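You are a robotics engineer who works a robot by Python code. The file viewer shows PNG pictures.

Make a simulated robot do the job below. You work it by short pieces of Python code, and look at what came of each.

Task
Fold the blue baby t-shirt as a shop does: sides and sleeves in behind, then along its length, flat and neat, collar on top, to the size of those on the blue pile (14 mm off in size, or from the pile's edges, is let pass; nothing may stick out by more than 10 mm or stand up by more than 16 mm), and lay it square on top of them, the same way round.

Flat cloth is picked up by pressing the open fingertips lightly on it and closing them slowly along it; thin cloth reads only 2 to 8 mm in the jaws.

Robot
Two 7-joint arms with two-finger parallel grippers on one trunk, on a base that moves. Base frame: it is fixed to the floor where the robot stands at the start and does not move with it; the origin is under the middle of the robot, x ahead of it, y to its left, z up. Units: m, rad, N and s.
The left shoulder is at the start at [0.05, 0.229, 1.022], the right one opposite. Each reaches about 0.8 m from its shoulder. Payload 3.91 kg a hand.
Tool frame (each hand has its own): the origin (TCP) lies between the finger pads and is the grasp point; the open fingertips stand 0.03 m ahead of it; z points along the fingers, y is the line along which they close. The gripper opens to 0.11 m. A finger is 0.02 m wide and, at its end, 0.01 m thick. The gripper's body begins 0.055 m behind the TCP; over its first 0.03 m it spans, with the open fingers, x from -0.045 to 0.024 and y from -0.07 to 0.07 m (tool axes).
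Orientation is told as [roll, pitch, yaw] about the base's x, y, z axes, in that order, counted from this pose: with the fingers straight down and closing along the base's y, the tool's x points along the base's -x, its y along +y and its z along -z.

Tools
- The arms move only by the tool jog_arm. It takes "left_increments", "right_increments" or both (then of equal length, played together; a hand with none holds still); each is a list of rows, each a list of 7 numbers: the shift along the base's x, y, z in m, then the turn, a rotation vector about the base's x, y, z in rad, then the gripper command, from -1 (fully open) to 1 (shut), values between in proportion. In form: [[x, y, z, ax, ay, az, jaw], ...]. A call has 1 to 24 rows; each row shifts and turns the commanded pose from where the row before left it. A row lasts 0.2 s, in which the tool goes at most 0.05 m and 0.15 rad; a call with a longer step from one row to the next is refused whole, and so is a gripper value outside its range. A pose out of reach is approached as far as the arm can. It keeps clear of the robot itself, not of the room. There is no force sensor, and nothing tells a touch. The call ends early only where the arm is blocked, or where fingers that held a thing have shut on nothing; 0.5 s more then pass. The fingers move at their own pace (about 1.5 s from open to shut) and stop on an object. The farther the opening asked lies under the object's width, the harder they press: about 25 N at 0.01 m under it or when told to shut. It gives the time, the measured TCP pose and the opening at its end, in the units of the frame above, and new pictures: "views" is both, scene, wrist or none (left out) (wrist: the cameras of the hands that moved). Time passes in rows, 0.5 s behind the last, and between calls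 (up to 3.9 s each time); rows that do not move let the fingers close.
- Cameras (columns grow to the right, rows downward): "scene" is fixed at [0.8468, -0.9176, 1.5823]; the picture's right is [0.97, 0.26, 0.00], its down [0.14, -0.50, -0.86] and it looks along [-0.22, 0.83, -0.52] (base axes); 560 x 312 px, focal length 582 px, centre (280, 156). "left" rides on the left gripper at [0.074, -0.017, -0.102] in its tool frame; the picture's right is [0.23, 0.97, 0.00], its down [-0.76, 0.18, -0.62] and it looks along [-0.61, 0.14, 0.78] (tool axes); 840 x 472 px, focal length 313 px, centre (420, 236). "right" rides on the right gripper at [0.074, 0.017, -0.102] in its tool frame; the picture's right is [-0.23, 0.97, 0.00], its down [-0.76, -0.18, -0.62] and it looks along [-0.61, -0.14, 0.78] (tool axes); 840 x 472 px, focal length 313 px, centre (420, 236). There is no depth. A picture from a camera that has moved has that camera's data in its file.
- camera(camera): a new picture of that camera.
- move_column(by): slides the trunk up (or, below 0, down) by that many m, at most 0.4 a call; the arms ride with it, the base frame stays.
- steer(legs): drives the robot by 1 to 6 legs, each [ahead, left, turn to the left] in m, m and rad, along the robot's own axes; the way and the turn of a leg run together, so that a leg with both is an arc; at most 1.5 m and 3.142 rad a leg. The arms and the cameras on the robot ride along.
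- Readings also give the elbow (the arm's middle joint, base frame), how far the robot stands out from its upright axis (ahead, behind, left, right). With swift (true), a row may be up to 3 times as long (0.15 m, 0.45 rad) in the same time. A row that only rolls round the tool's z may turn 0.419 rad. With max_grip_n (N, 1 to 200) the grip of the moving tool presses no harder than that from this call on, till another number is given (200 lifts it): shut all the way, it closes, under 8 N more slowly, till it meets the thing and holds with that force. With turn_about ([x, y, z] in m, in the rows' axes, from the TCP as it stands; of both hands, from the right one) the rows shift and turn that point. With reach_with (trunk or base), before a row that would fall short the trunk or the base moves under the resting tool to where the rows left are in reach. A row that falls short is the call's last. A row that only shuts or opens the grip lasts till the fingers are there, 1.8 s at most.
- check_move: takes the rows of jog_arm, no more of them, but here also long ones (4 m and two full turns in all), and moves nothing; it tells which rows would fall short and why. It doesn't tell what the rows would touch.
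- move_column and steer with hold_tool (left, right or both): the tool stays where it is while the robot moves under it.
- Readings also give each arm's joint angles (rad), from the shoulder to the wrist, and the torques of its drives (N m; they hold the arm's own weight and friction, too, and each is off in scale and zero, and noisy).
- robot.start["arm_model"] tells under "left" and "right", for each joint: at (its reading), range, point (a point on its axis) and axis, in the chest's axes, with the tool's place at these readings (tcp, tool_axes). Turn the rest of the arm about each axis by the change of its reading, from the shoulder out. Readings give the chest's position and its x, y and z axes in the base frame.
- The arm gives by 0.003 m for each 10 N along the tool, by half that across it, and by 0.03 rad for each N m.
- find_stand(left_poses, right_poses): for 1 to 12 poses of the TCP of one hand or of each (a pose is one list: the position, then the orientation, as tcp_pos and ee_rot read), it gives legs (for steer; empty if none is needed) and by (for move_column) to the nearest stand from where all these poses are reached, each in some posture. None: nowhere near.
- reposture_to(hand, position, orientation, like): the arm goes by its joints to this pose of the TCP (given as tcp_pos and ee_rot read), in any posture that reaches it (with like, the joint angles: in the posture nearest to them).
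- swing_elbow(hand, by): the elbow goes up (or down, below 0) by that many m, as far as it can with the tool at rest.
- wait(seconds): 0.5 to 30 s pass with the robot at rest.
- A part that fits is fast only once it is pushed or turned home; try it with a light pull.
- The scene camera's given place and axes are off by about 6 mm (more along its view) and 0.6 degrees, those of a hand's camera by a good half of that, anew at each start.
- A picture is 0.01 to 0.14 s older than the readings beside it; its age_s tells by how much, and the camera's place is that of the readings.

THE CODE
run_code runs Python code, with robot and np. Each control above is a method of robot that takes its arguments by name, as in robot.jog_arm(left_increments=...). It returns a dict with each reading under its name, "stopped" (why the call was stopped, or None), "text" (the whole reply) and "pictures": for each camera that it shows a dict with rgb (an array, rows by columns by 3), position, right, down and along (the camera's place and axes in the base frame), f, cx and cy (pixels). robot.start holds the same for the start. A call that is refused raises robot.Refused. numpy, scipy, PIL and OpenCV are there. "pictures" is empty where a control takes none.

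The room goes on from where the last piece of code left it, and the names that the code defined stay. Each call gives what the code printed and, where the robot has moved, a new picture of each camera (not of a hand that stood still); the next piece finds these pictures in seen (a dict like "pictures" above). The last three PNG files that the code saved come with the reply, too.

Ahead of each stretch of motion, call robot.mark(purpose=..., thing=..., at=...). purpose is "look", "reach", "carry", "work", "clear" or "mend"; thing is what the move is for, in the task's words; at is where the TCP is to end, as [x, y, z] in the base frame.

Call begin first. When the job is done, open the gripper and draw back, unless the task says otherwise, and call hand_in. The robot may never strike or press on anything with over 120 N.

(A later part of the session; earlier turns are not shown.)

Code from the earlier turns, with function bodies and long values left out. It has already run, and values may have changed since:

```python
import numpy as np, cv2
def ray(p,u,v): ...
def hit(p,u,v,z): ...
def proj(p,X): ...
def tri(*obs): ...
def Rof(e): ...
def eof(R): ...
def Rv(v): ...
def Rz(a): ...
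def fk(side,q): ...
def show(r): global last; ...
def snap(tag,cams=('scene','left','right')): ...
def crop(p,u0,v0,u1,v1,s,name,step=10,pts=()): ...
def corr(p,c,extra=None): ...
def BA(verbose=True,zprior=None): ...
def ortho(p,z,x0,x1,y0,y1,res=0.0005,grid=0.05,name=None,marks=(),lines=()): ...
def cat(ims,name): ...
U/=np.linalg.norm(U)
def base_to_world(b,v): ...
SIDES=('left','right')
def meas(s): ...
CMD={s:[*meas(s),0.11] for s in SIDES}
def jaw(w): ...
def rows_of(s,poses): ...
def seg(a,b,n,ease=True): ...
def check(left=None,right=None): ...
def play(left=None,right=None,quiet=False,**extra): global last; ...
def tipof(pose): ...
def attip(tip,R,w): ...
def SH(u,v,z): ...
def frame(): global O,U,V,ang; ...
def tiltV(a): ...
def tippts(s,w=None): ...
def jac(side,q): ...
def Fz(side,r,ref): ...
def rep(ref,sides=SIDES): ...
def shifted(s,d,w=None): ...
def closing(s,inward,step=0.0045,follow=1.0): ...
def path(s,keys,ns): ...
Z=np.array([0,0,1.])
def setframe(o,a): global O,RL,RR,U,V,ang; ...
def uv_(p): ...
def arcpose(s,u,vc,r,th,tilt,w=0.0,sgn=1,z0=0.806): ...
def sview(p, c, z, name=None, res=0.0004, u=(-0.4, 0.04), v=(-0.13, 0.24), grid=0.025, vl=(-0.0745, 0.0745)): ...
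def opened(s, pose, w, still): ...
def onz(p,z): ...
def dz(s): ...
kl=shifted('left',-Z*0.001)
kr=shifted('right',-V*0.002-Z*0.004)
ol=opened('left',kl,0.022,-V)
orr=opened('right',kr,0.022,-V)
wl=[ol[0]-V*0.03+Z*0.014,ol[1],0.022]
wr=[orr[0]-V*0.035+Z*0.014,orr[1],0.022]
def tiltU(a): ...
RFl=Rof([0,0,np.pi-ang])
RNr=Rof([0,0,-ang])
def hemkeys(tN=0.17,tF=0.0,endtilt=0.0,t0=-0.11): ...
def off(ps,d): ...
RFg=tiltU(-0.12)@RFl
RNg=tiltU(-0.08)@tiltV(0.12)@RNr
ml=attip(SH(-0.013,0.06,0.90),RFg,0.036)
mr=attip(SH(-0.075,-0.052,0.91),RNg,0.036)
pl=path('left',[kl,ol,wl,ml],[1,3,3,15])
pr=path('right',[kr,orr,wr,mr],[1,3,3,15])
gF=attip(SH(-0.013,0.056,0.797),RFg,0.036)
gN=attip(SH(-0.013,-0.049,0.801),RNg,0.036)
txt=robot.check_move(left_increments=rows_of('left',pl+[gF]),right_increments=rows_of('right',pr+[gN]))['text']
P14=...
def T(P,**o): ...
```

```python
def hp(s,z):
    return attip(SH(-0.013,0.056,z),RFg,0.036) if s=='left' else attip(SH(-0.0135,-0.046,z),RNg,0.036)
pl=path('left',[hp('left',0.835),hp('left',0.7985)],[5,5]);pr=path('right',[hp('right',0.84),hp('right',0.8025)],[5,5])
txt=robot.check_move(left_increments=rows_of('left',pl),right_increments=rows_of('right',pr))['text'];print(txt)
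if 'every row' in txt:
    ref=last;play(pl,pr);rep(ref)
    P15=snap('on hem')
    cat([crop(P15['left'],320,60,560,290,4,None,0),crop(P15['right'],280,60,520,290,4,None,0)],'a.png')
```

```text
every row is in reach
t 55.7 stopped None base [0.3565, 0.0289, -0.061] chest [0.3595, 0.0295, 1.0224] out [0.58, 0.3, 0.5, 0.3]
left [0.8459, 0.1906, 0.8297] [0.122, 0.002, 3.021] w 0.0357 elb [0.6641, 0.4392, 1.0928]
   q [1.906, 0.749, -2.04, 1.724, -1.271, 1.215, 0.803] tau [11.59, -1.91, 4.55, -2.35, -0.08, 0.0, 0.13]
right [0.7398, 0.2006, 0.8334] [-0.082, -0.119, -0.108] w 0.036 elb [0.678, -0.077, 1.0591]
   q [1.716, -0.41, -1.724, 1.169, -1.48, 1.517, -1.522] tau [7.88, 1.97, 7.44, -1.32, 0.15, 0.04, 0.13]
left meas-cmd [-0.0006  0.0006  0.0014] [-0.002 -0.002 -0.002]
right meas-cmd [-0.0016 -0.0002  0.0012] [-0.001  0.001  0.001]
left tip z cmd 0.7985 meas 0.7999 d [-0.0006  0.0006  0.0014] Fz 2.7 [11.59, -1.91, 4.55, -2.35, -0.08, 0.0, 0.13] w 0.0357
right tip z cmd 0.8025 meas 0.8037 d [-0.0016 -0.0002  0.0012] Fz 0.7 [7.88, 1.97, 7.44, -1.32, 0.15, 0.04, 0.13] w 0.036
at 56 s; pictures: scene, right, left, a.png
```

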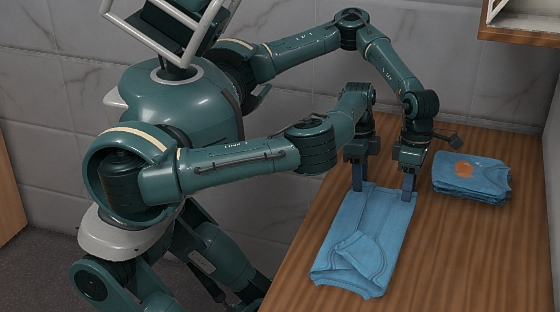

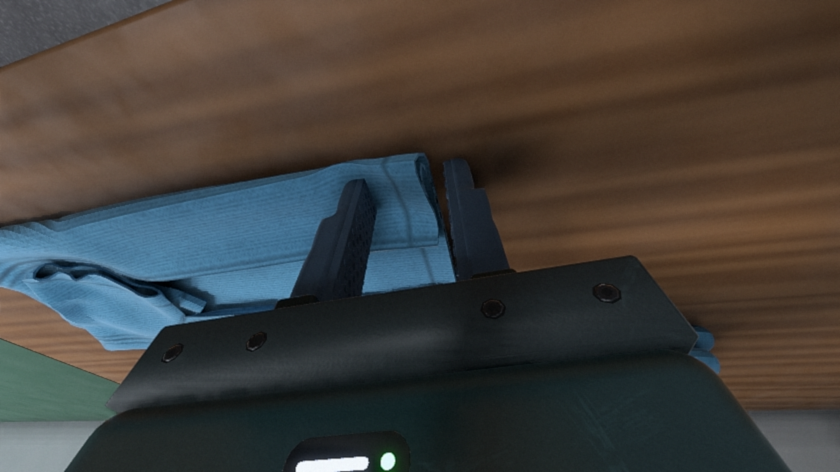

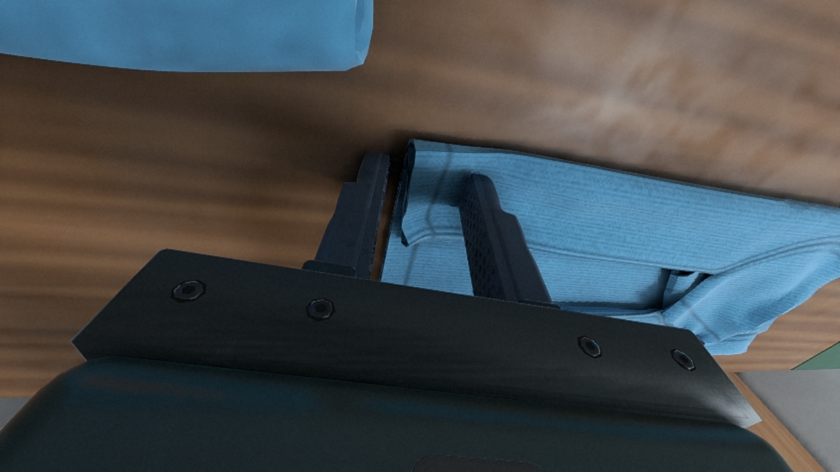

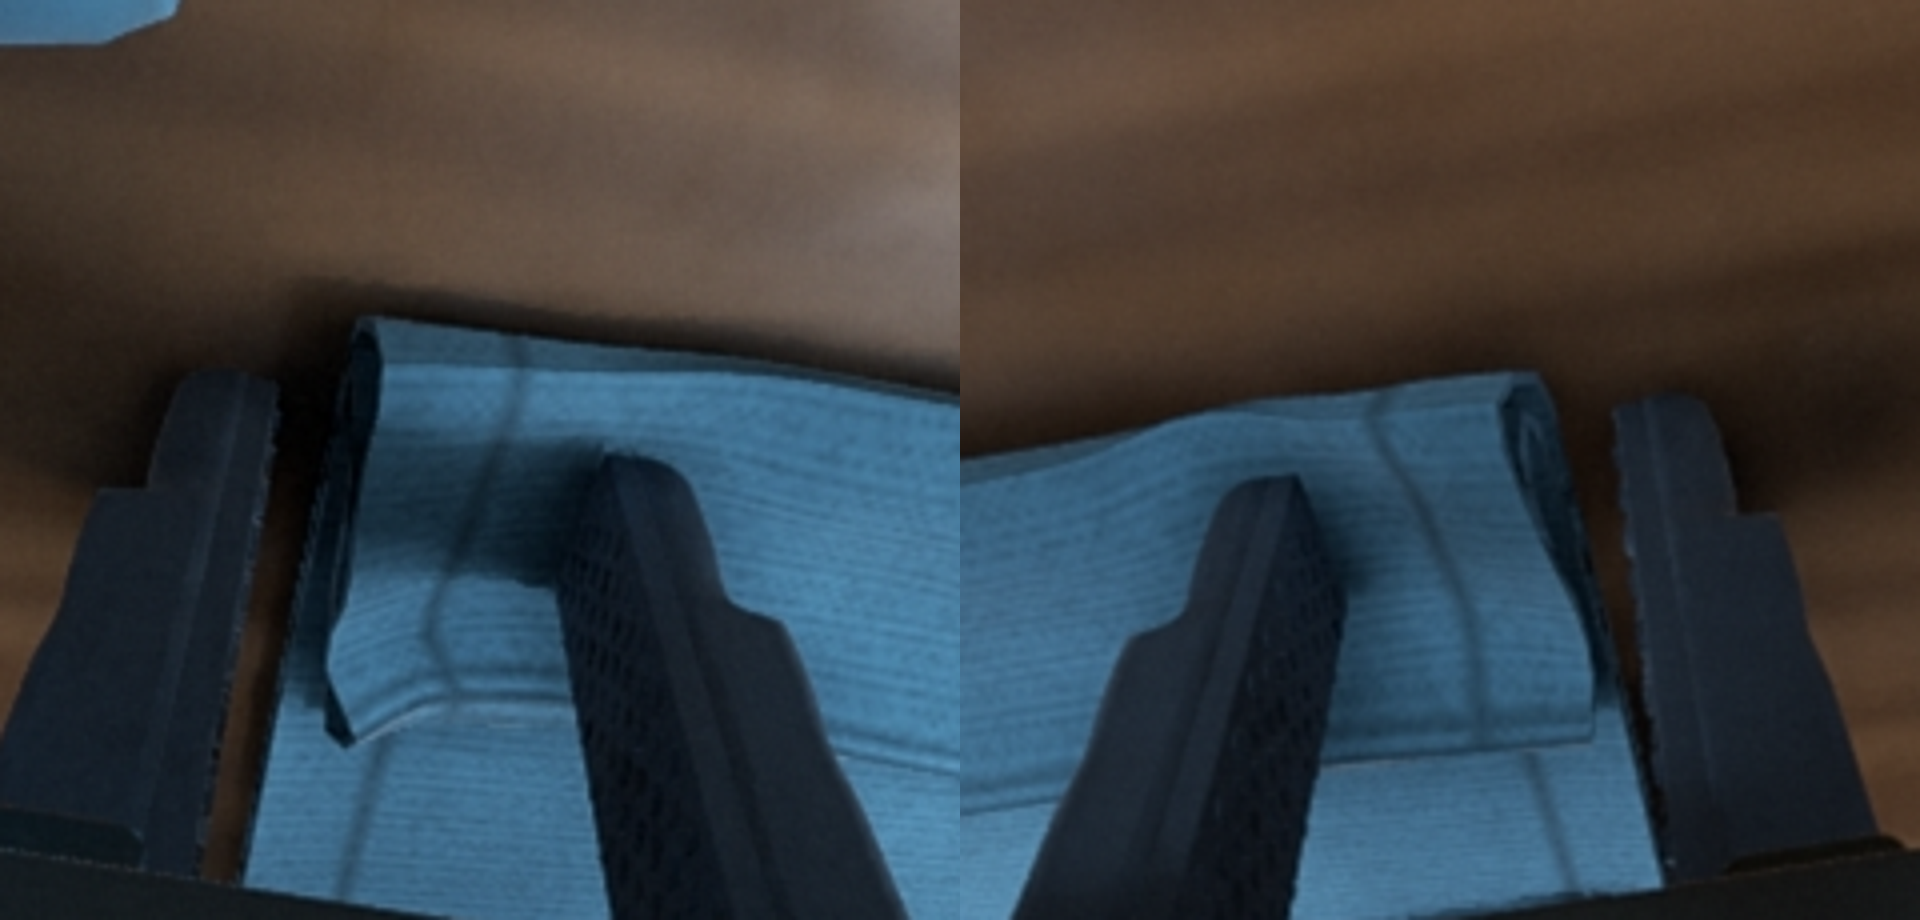

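```python
ref=last
play([shifted('left',-Z*0.0018)],[shifted('right',-Z*0.0025)],quiet=True);rep(ref)
if dz('left')>0.0025 and dz('right')>0.0025:
    play(closing('left',-U),closing('right',-U));rep(ref)
    P16=snap('pinch3')
    cat([crop(P16['left'],320,60,560,290,4,None,0),crop(P16['right'],280,60,520,290,4,None,0)],'a.png')
    sview(P16['scene'],'scene',0.804,'b.png',v=(-0.13,0.15))
    for s in SIDES: print(s,uv_(tipof(meas(s))))
```

```text
left tip z cmd 0.7967 meas 0.7998 d [-0.0006  0.0005  0.0031] Fz 2.9 [10.34, -1.85, 3.62, -1.86, -0.06, -0.2, 0.15] w 0.0357
right tip z cmd 0.8000 meas 0.8036 d [-0.0012 -0.0002  0.0036] Fz 4.2 [6.64, 1.24, 6.01, -1.38, -0.06, -0.25, 0.09] w 0.036
t 63.5 stopped None base [0.3565, 0.0289, -0.061] chest [0.3591, 0.0295, 1.0226] out [0.58, 0.3, 0.49, 0.3]
left [0.844, 0.1755, 0.8295] [0.124, 0.005, 3.02] w 0.0059 elb [0.6698, 0.4299, 1.093]
   q [1.899, 0.716, -2.032, 1.726, -1.274, 1.204, 0.836] tau [10.94, -1.63, 3.94, -1.74, 0.02, -0.14, 0.13]
right [0.7377, 0.1869, 0.8341] [-0.077, -0.117, -0.106] w 0.0042 elb [0.6851, -0.0929, 1.0568]
   q [1.703, -0.354, -1.705, 1.25, -1.506, 1.525, -1.496] tau [6.02, 0.98, 4.52, -0.95, 0.18, 0.19, -0.01]
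left meas-cmd [-0.0007  0.0009  0.003 ] [-0.005 -0.004 -0.003]
right meas-cmd [-0.0019  0.0015  0.0044] [0.004 0.002 0.003]
left tip z cmd 0.7967 meas 0.7997 d [-0.0007  0.0009  0.003 ] Fz 1.8 [10.94, -1.63, 3.94, -1.74, 0.02, -0.14, 0.13] w 0.0059
right tip z cmd 0.8000 meas 0.8044 d [-0.0019  0.0015  0.0044] Fz 8.5 [6.02, 0.98, 4.52, -0.95, 0.18, 0.19, -0.01] w 0.0042
left [-0.0278  0.0554  0.7997]
right [-0.0277 -0.0481  0.8044]
at 64 s; pictures: scene, right, left, a.png, b.png
```

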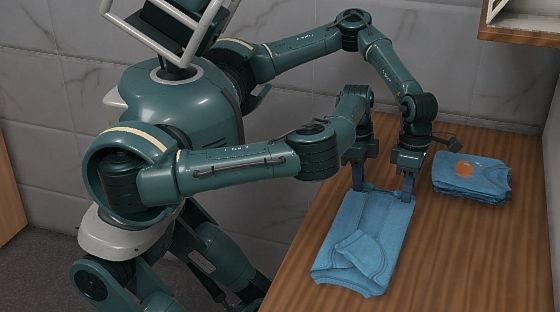

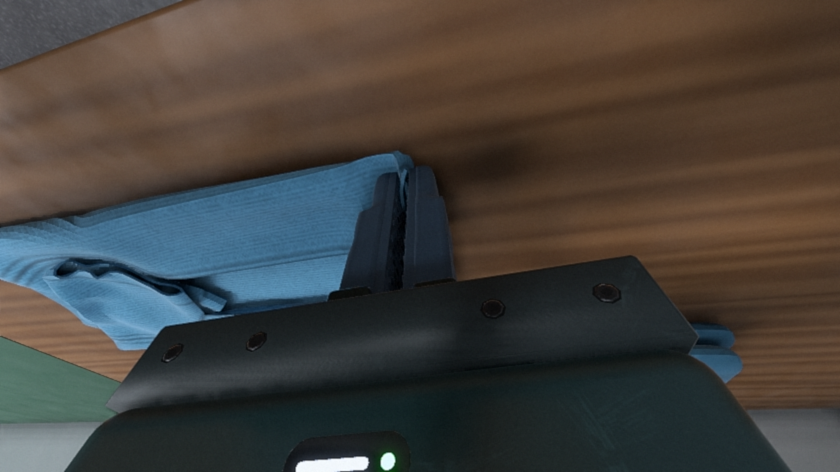

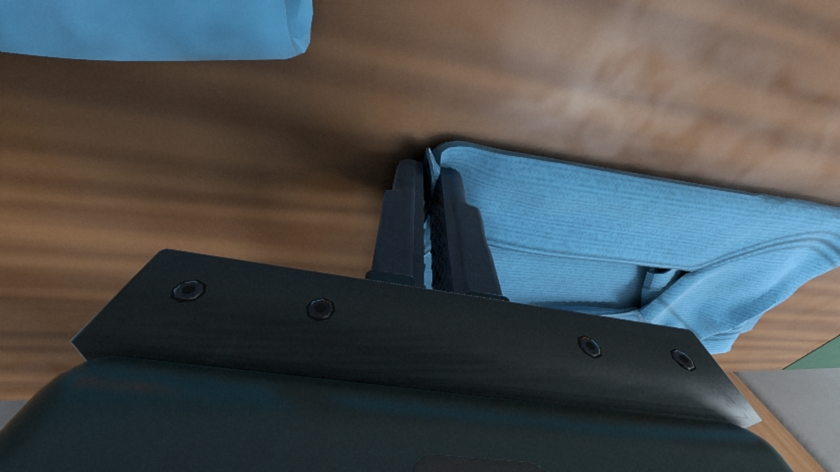

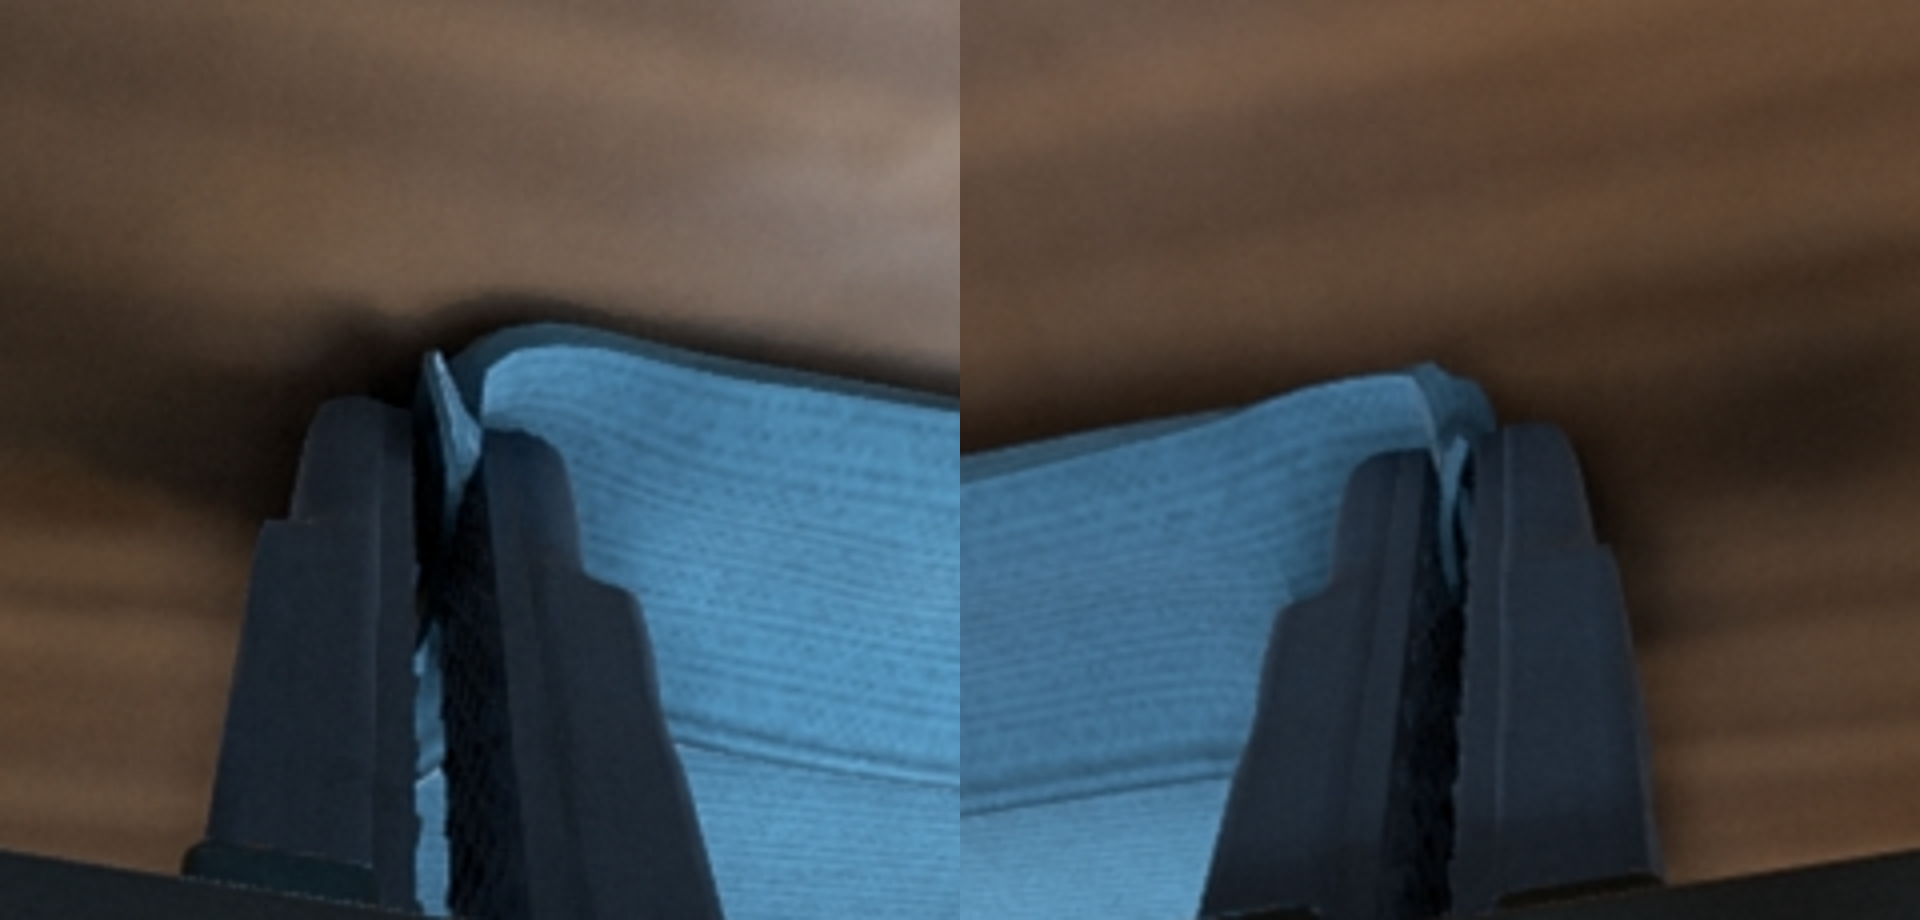

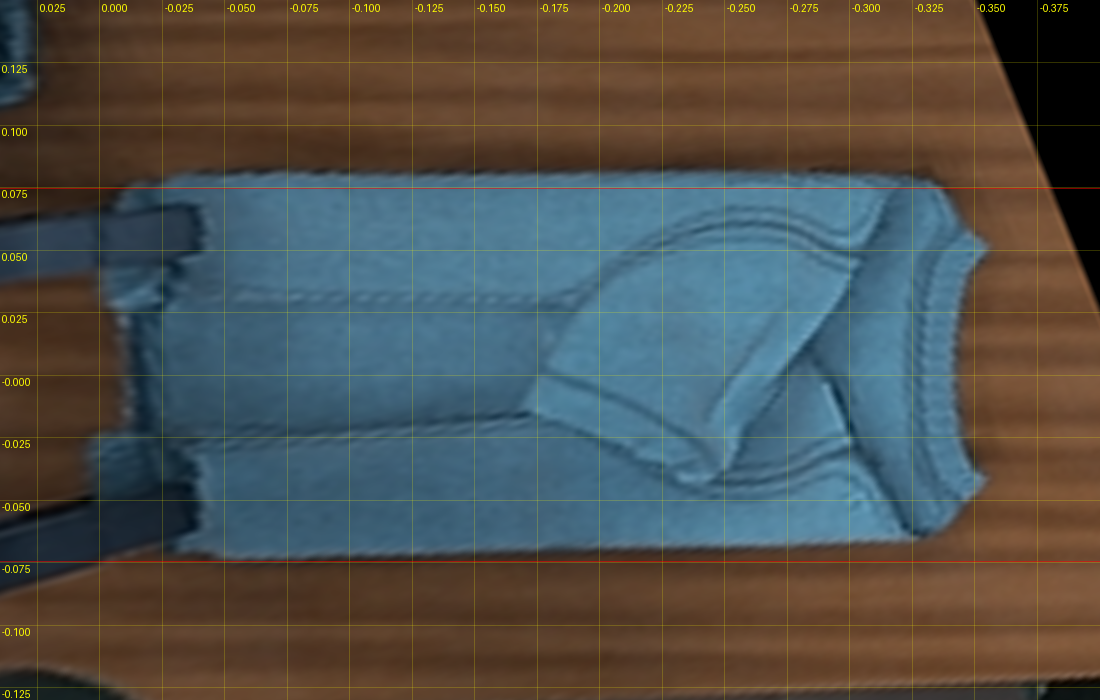

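```python
def hempose(s,u,z,tl,dv=0.0,w=0.0):
    if s=='left': return attip(SH(u,0.056+dv,z-0.004),tiltU(tl)@RFl,w)
    return attip(SH(u,-0.046+dv,z),tiltU(tl)@tiltV(0.12)@RNr,w)
n=20;pl=[];pr=[]
for i in range(1,n+1):
    t=i/n;t=0.5*t+0.5*(3*t*t-2*t**3)
    th=0.0+2.72*t;r_=np.interp(th,[0,0.6,1.57,2.3,2.95],[0.161,0.156,0.140,0.129,0.127])
    u=-0.19+r_*np.cos(th);z=0.806+r_*np.sin(th)
    pl.append(hempose('left',u,z,-0.12+(0.24+0.12)*t));pr.append(hempose('right',u,z,-0.08+(0.24+0.08)*t))
print(uv_(tipof(pl[0])),uv_(tipof(pr[0])),uv_(tipof(pl[-1])),uv_(tipof(pr[-1])))
fin=[hempose(s,-0.32,0.828,0.25) for s in SIDES];outp=[hempose(s,-0.355,0.85,0.1,w=0.025) for s in SIDES]
txt=robot.check_move(left_increments=rows_of('left',pl+[fin[0],outp[0]]),right_increments=rows_of('right',pr+[fin[1],outp[1]]))['text'];print(txt)
if 'every row' in txt:
    robot.mark(purpose='work',thing='blue baby t-shirt (fold along its length)',at=[float(x) for x in fin[0][0]])
    play(pl,pr)
    P17=snap('hem over')
    sview(P17['scene'],'scene',0.804,'a.png',v=(-0.13,0.15))
```

```text
[-0.0301  0.056   0.8145] [-0.0301 -0.046   0.8185] [-0.3065  0.056   0.8543] [-0.3065 -0.046   0.8583]
every row is in reach
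t 68.0 stopped None base [0.3565, 0.0289, -0.061] chest [0.3598, 0.0296, 1.0216] out [0.56, 0.3, 0.3, 0.5]
left [0.8091, -0.1114, 0.8836] [-0.234, 0.004, 3.025] w 0.0053 elb [0.6871, 0.1181, 1.1139]
   q [1.923, -0.34, -1.962, 0.946, -1.103, 1.592, 1.117] tau [14.02, 3.13, 3.32, -3.57, -0.2, 0.35, 0.16]
right [0.7046, -0.0992, 0.8876] [0.236, -0.119, -0.141] w 0.0038 elb [0.6061, -0.4311, 1.038]
   q [1.63, 0.831, -1.445, 2.279, -1.539, 1.433, -1.614] tau [7.46, -1.43, 7.7, -1.49, 0.03, -0.07, 0.1]
left meas-cmd [-0.0014  0.0007  0.0002] [-0.006 -0.003  0.002]
right meas-cmd [-0.001   0.0003  0.0004] [-0.006 -0.002  0.006]
at 68 s; pictures: scene, right, left, a.png
```

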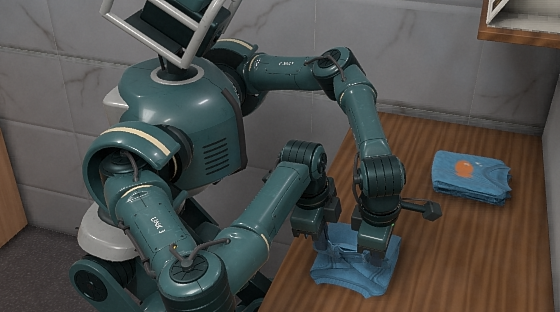

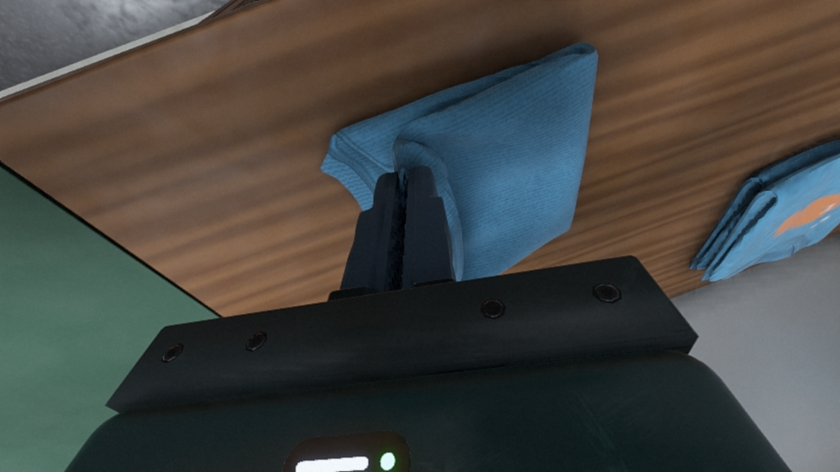

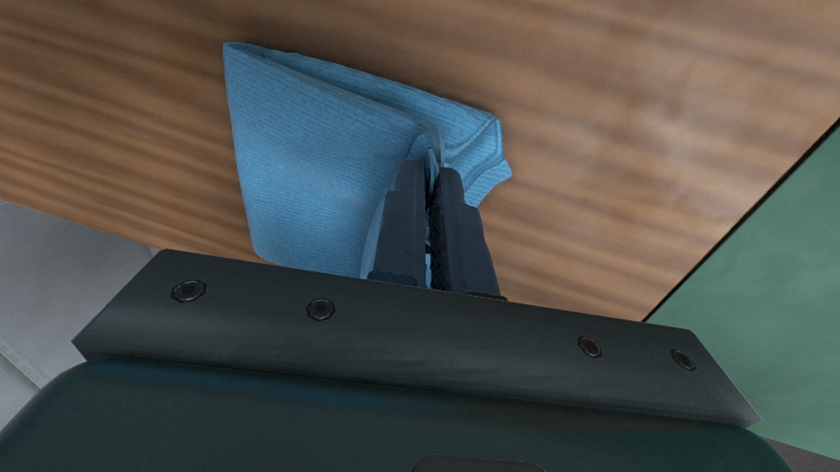

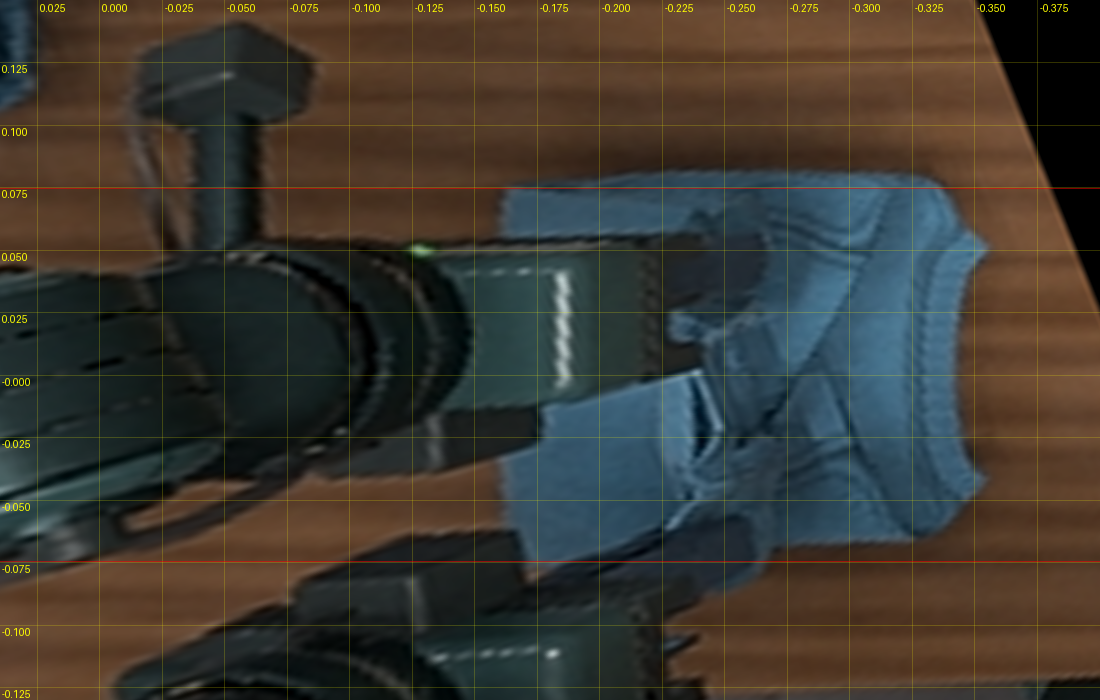

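```python
cat([sview(P17['left'],'left',0.815,u=(-0.40,-0.12),v=(-0.12,0.12),res=0.00035),sview(P17['right'],'right',0.815,u=(-0.40,-0.12),v=(-0.12,0.12),res=0.00035)],'a.png')
cat([crop(P17['left'],200,20,530,290,3,None,20),crop(P17['right'],300,20,620,290,3,None,20)],'b.png')
```

```text
at 68 s; pictures: a.png, b.png
```

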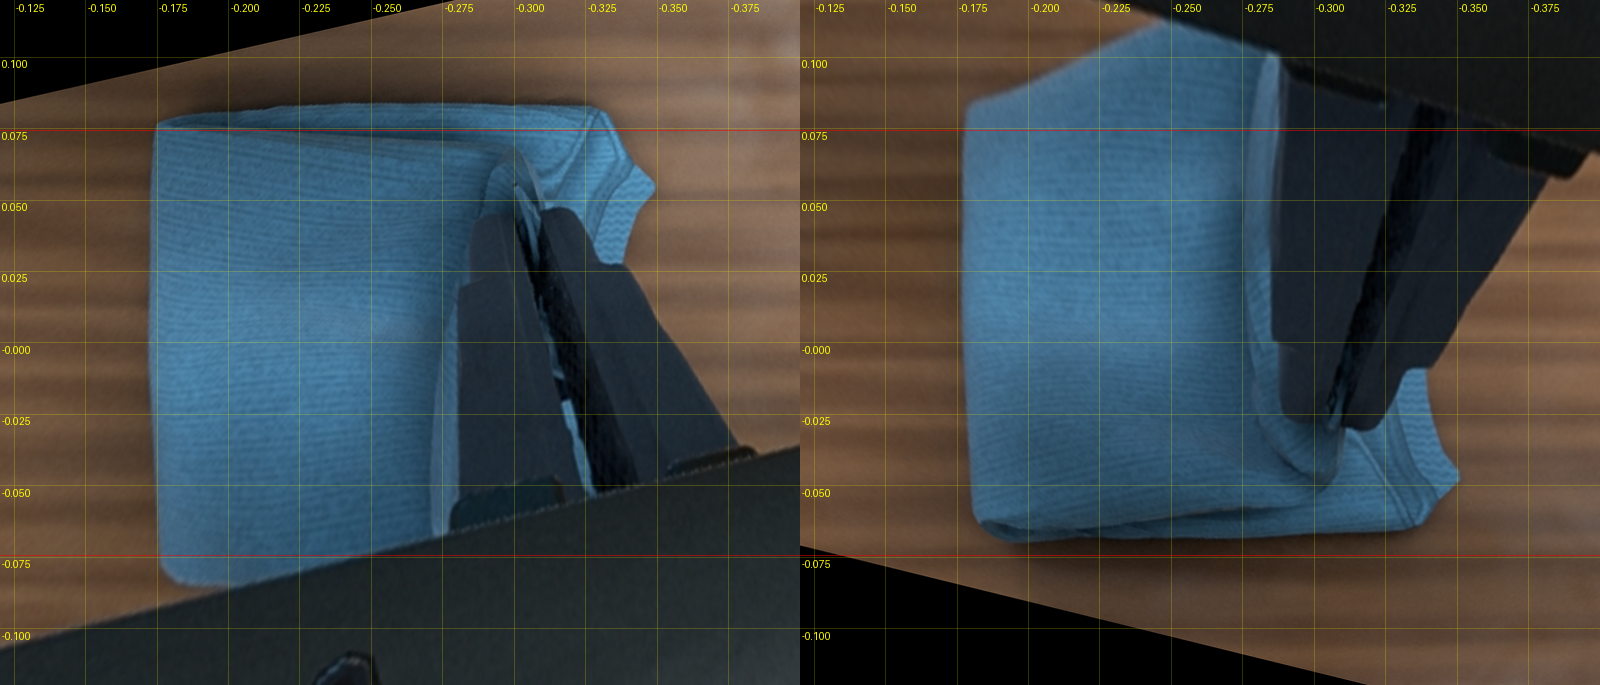

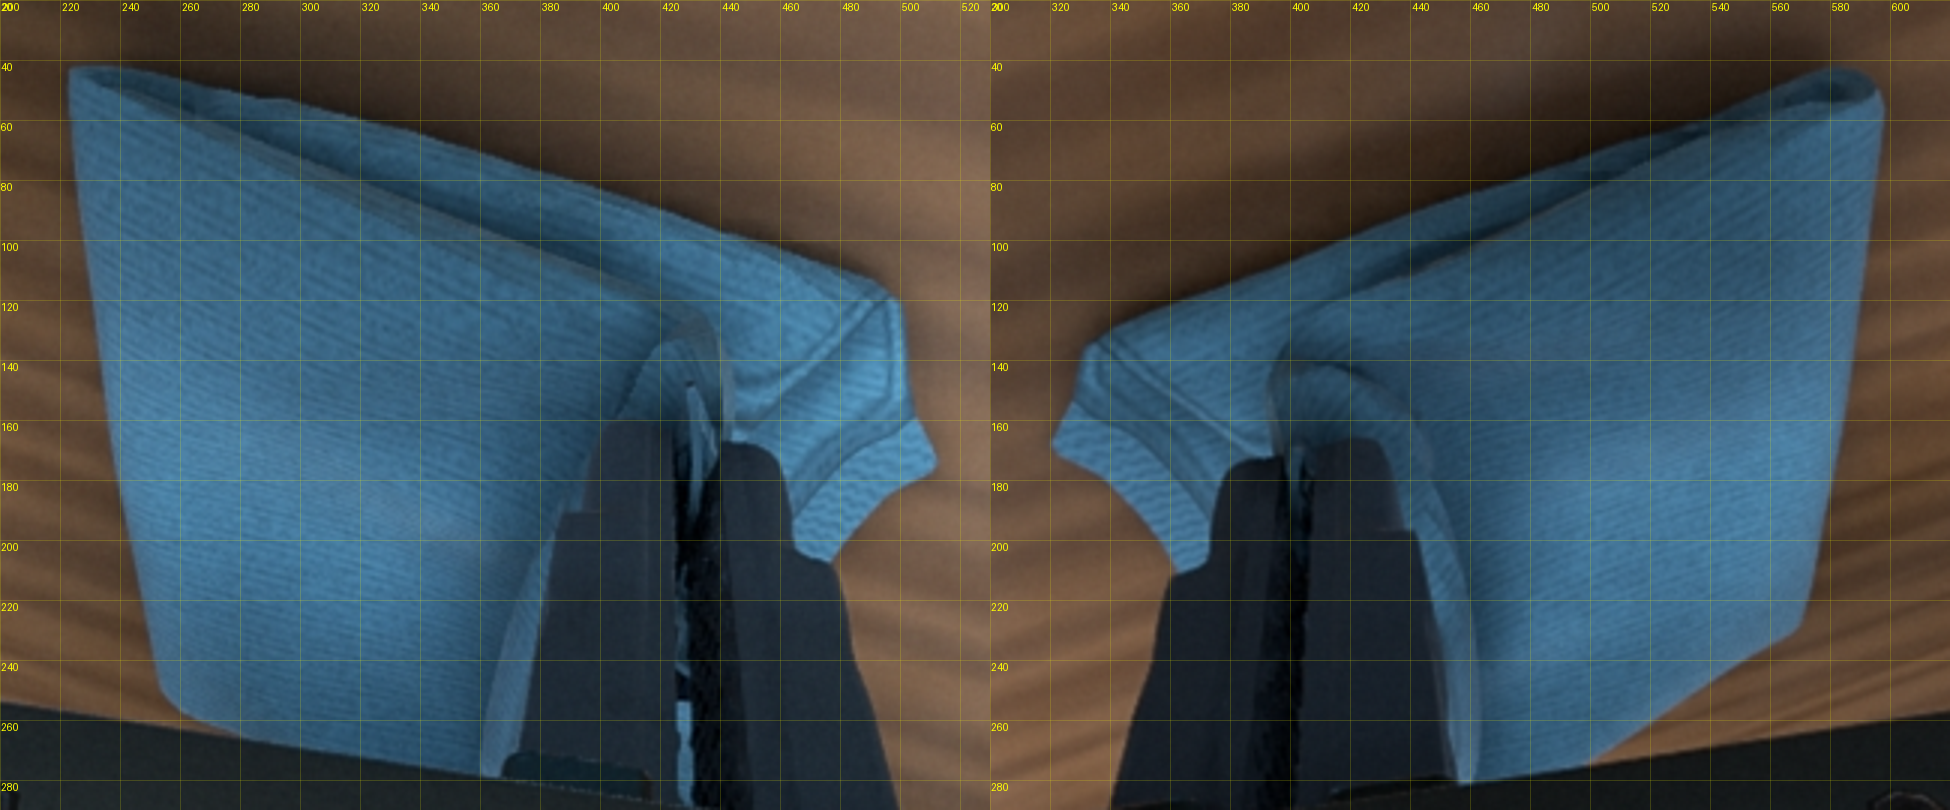

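```python
fin={s:hempose(s,-0.3135,0.829,0.25,dv=0.002) for s in SIDES}
op={s:opened(s,fin[s],0.028,U) for s in SIDES}
for s in SIDES: op[s][0]=op[s][0]+Z*0.003
pl=path('left',[fin['left'],op['left']],[3,4]);pr=path('right',[fin['right'],op['right']],[3,4])
for p in(pl,pr):
    for i,w in zip(range(3,7),(0.011,0.017,0.023,0.028)): p[i][2]=w
txt=robot.check_move(left_increments=rows_of('left',pl),right_increments=rows_of('right',pr))['text'];print(txt)
if 'every row' in txt:
    play(pl,pr)
    P18=snap('hem open')
    cat([crop(P18['left'],180,20,530,290,3,None,20),crop(P18['right'],300,20,640,290,3,None,20)],'b.png')
```

```text
every row is in reach
t 69.9 stopped None base [0.3565, 0.0289, -0.061] chest [0.3598, 0.0295, 1.0215] out [0.56, 0.3, 0.3, 0.52]
left [0.8103, -0.1296, 0.8534] [-0.25, -0.004, 3.021] w 0.028 elb [0.686, 0.097, 1.0751]
   q [1.787, -0.414, -1.897, 0.813, -1.248, 1.642, 1.103] tau [13.78, 2.02, 3.09, -2.91, -0.16, 0.46, 0.18]
right [0.7044, -0.1179, 0.8582] [0.248, -0.114, -0.143] w 0.028 elb [0.5871, -0.447, 1.021]
   q [1.557, 0.913, -1.48, 2.304, -1.609, 1.379, -1.677] tau [6.71, -0.19, 8.0, -0.5, -0.04, -0.14, 0.06]
left meas-cmd [ 0.0001  0.0015 -0.0007] [ 0.     0.004 -0.002]
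right meas-cmd [-0.001   0.0006  0.0003] [-0.003  0.003  0.005]
at 70 s; pictures: scene, right, left
```

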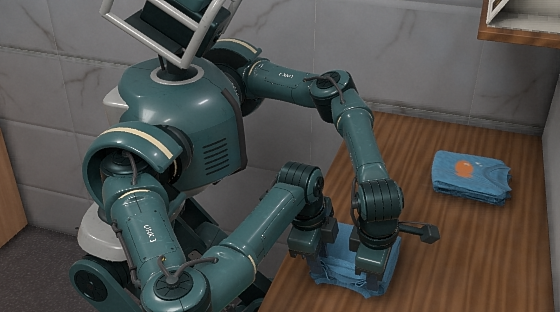

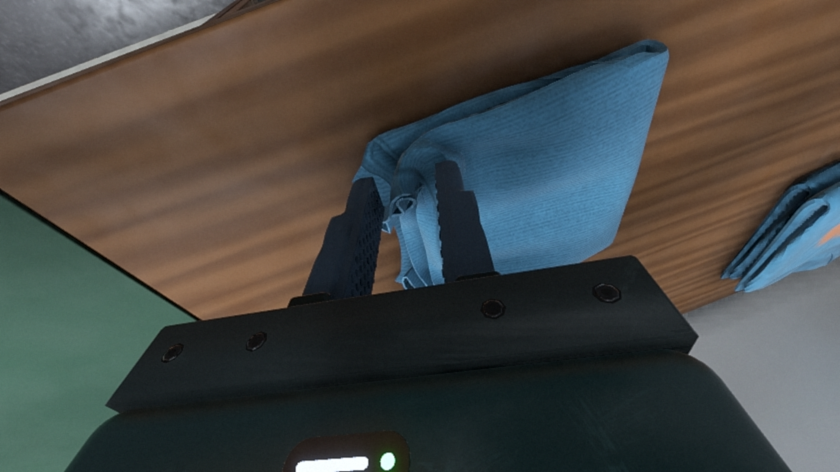

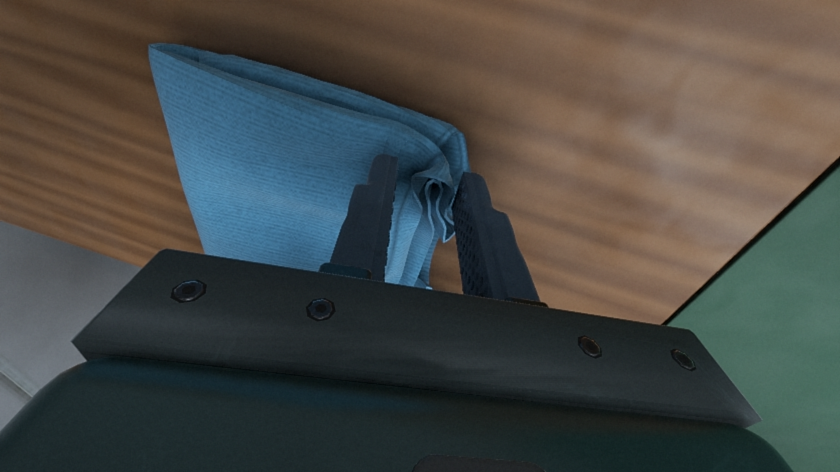

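```python
cat([crop(P18['left'],330,90,510,300,5,None,20),crop(P18['right'],330,90,510,300,5,None,20)],'a.png')
crop(P18['scene'],290,200,430,312,9,'b.png',0)
```

```text
at 70 s; pictures: a.png, b.png
```

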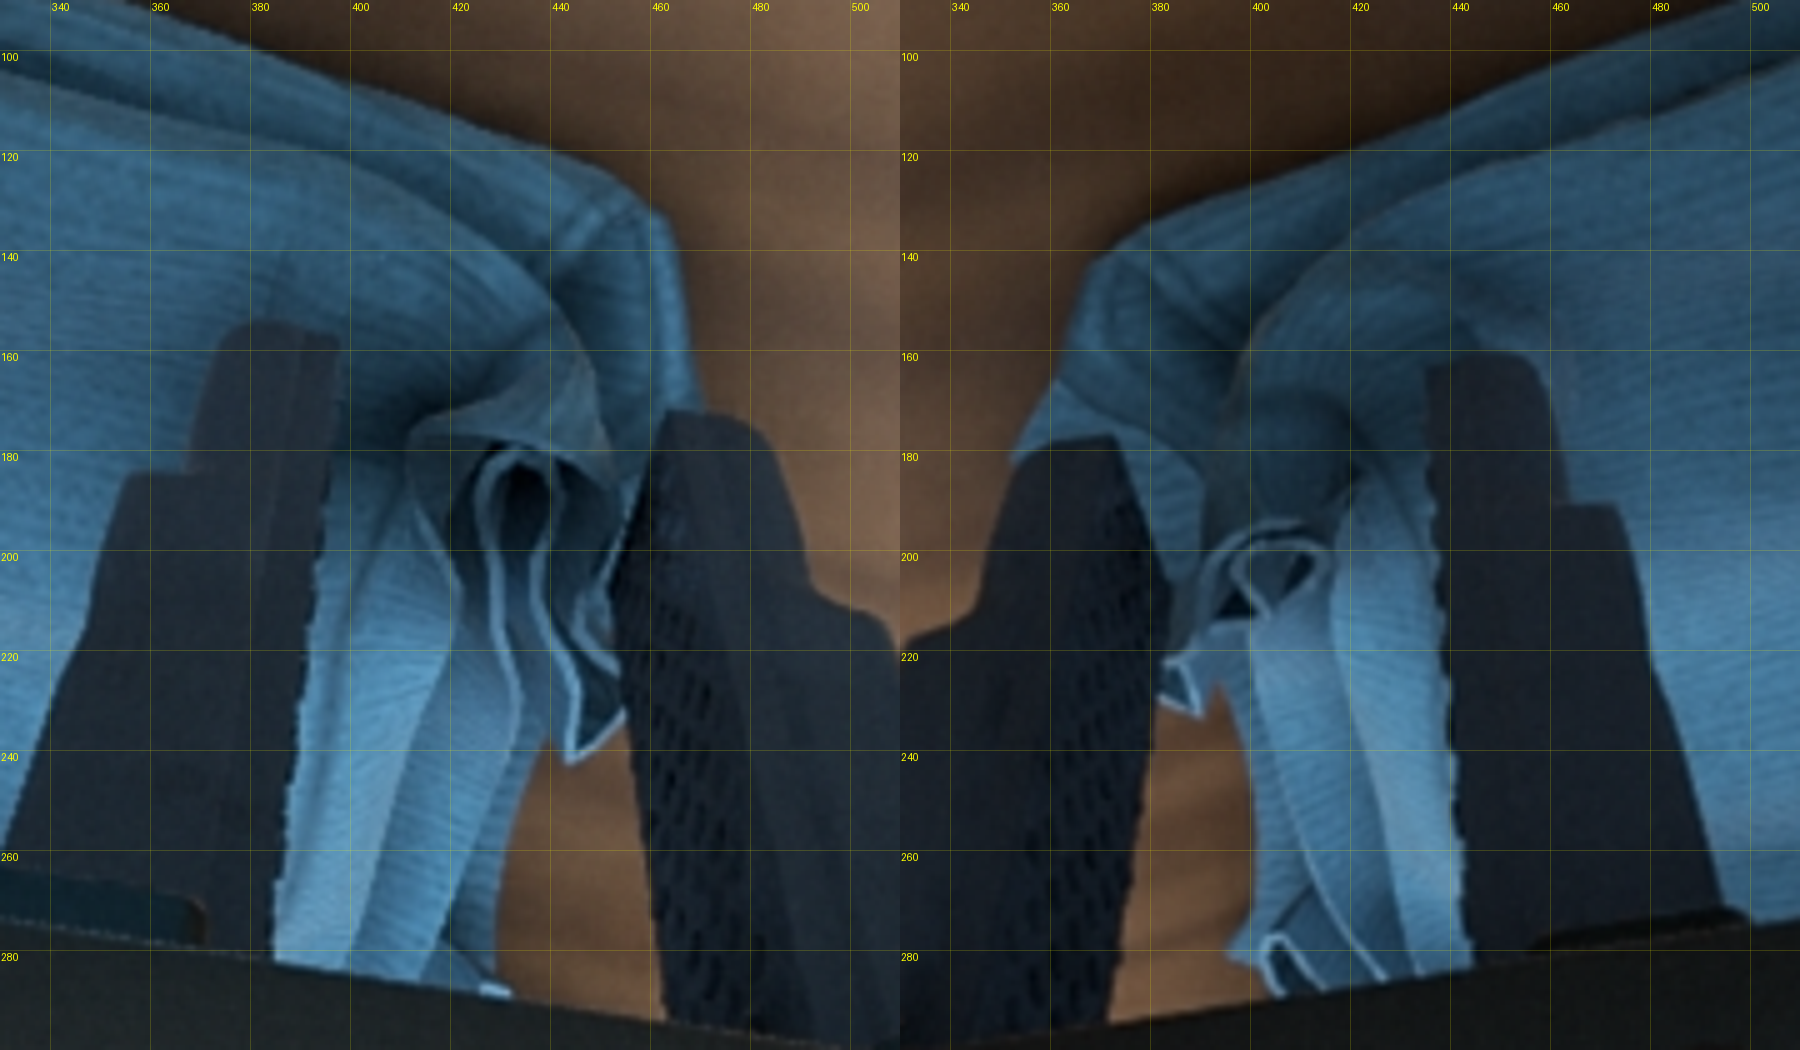

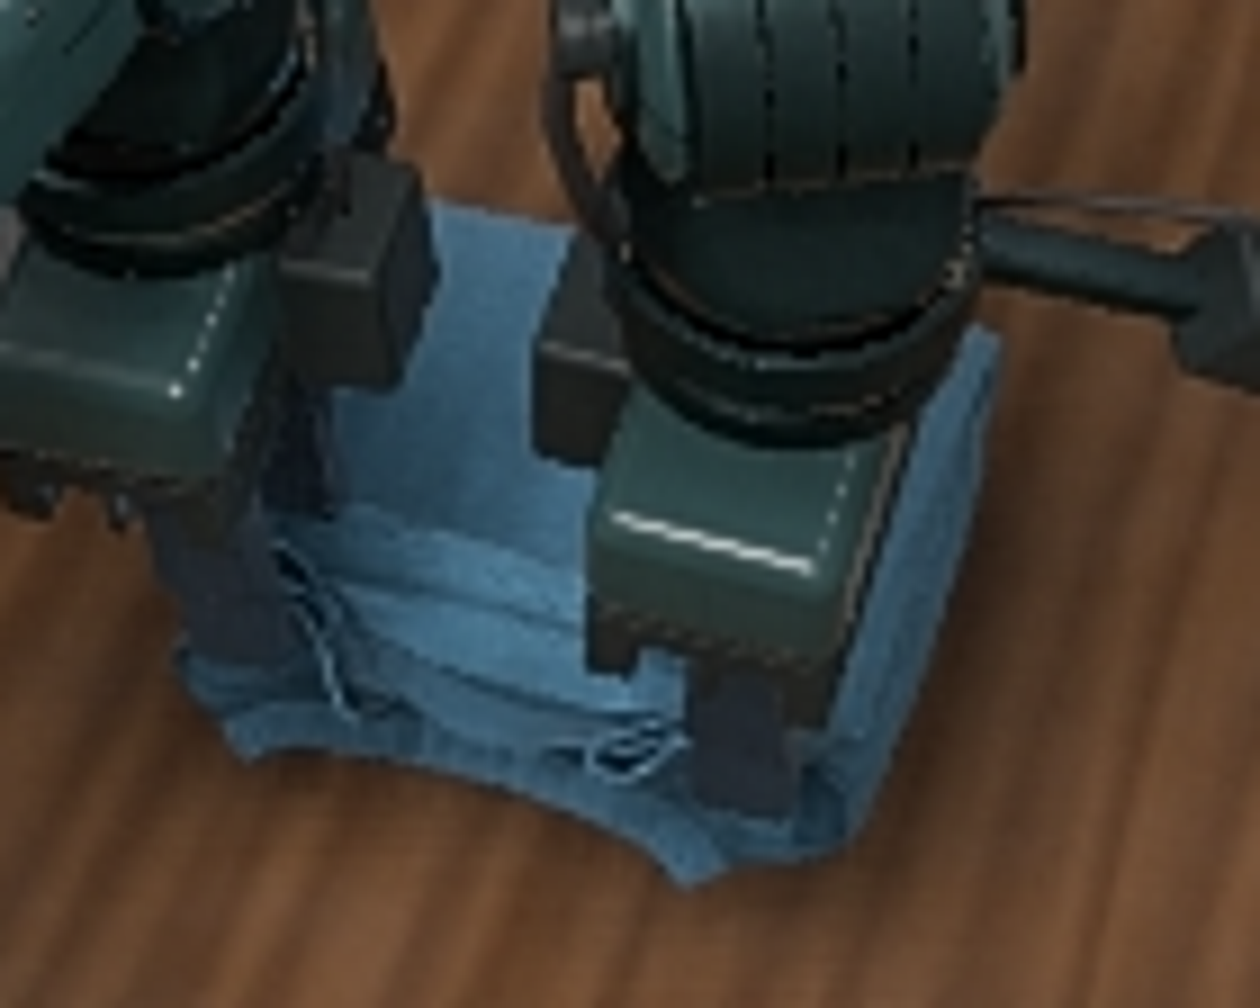

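```python
u0={s:uv_(tipof(CMD[s])) for s in SIDES};print(u0)
sw={s:hempose(s,-0.366,0.8325,0.04,dv=0.002,w=0.028) for s in SIDES}
up={s:hempose(s,-0.372,0.875,0.0,dv=0.002,w=0.028) for s in SIDES}
RC=tiltU(-0.10)@RFl
hC=attip(SH(-0.19,0.006,0.93),RC,0.04)
rest=attip([0.66,-0.27,0.98],Rof([0,0,-0.1]),0.028)
pl=path('left',[sw['left'],up['left'],hC],[6,3,8]);pr=path('right',[sw['right'],up['right'],rest],[6,3,8])
txt=robot.check_move(left_increments=rows_of('left',pl),right_increments=rows_of('right',pr))['text'];print(txt)
if 'every row' in txt:
    robot.mark(purpose='clear',thing='hem of the blue baby t-shirt',at=[float(x) for x in up['left'][0]])
    play(pl[:9],pr[:9])
    P19=snap('hem stroked')
    cat([crop(P19['left'],100,20,530,290,2,None,20),crop(P19['right'],300,20,720,290,2,None,20)],'a.png')
    crop(P19['scene'],290,200,430,312,9,'b.png',0)
```

```text
{'left': array([-0.3251,  0.058 ,  0.825 ]), 'right': array([-0.3251, -0.044 ,  0.829 ])}
every row is in reach
t 72.2 stopped None base [0.3565, 0.0289, -0.061] chest [0.3599, 0.0295, 1.0211] out [0.56, 0.3, 0.3, 0.51]
left [0.8056, -0.1689, 0.901] [0.002, -0.001, 3.021] w 0.028 elb [0.687, 0.108, 1.0932]
   q [1.841, -0.374, -1.754, 0.822, -1.194, 1.539, 1.108] tau [13.28, 2.03, 3.39, -3.09, -0.07, 0.26, 0.08]
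right [0.6997, -0.1573, 0.9057] [-0.003, -0.113, -0.113] w 0.028 elb [0.592, -0.4401, 1.0578]
   q [1.735, 0.878, -1.471, 2.264, -1.457, 1.665, -1.698] tau [6.72, -1.97, 7.5, -1.98, -0.04, 0.13, 0.06]
left meas-cmd [0.0001 0.0014 0.    ] [-0.002  0.001 -0.002]
right meas-cmd [-0.001   0.0004  0.0009] [-0.002  0.007  0.005]
at 72 s; pictures: scene, right, left, a.png, b.png
```

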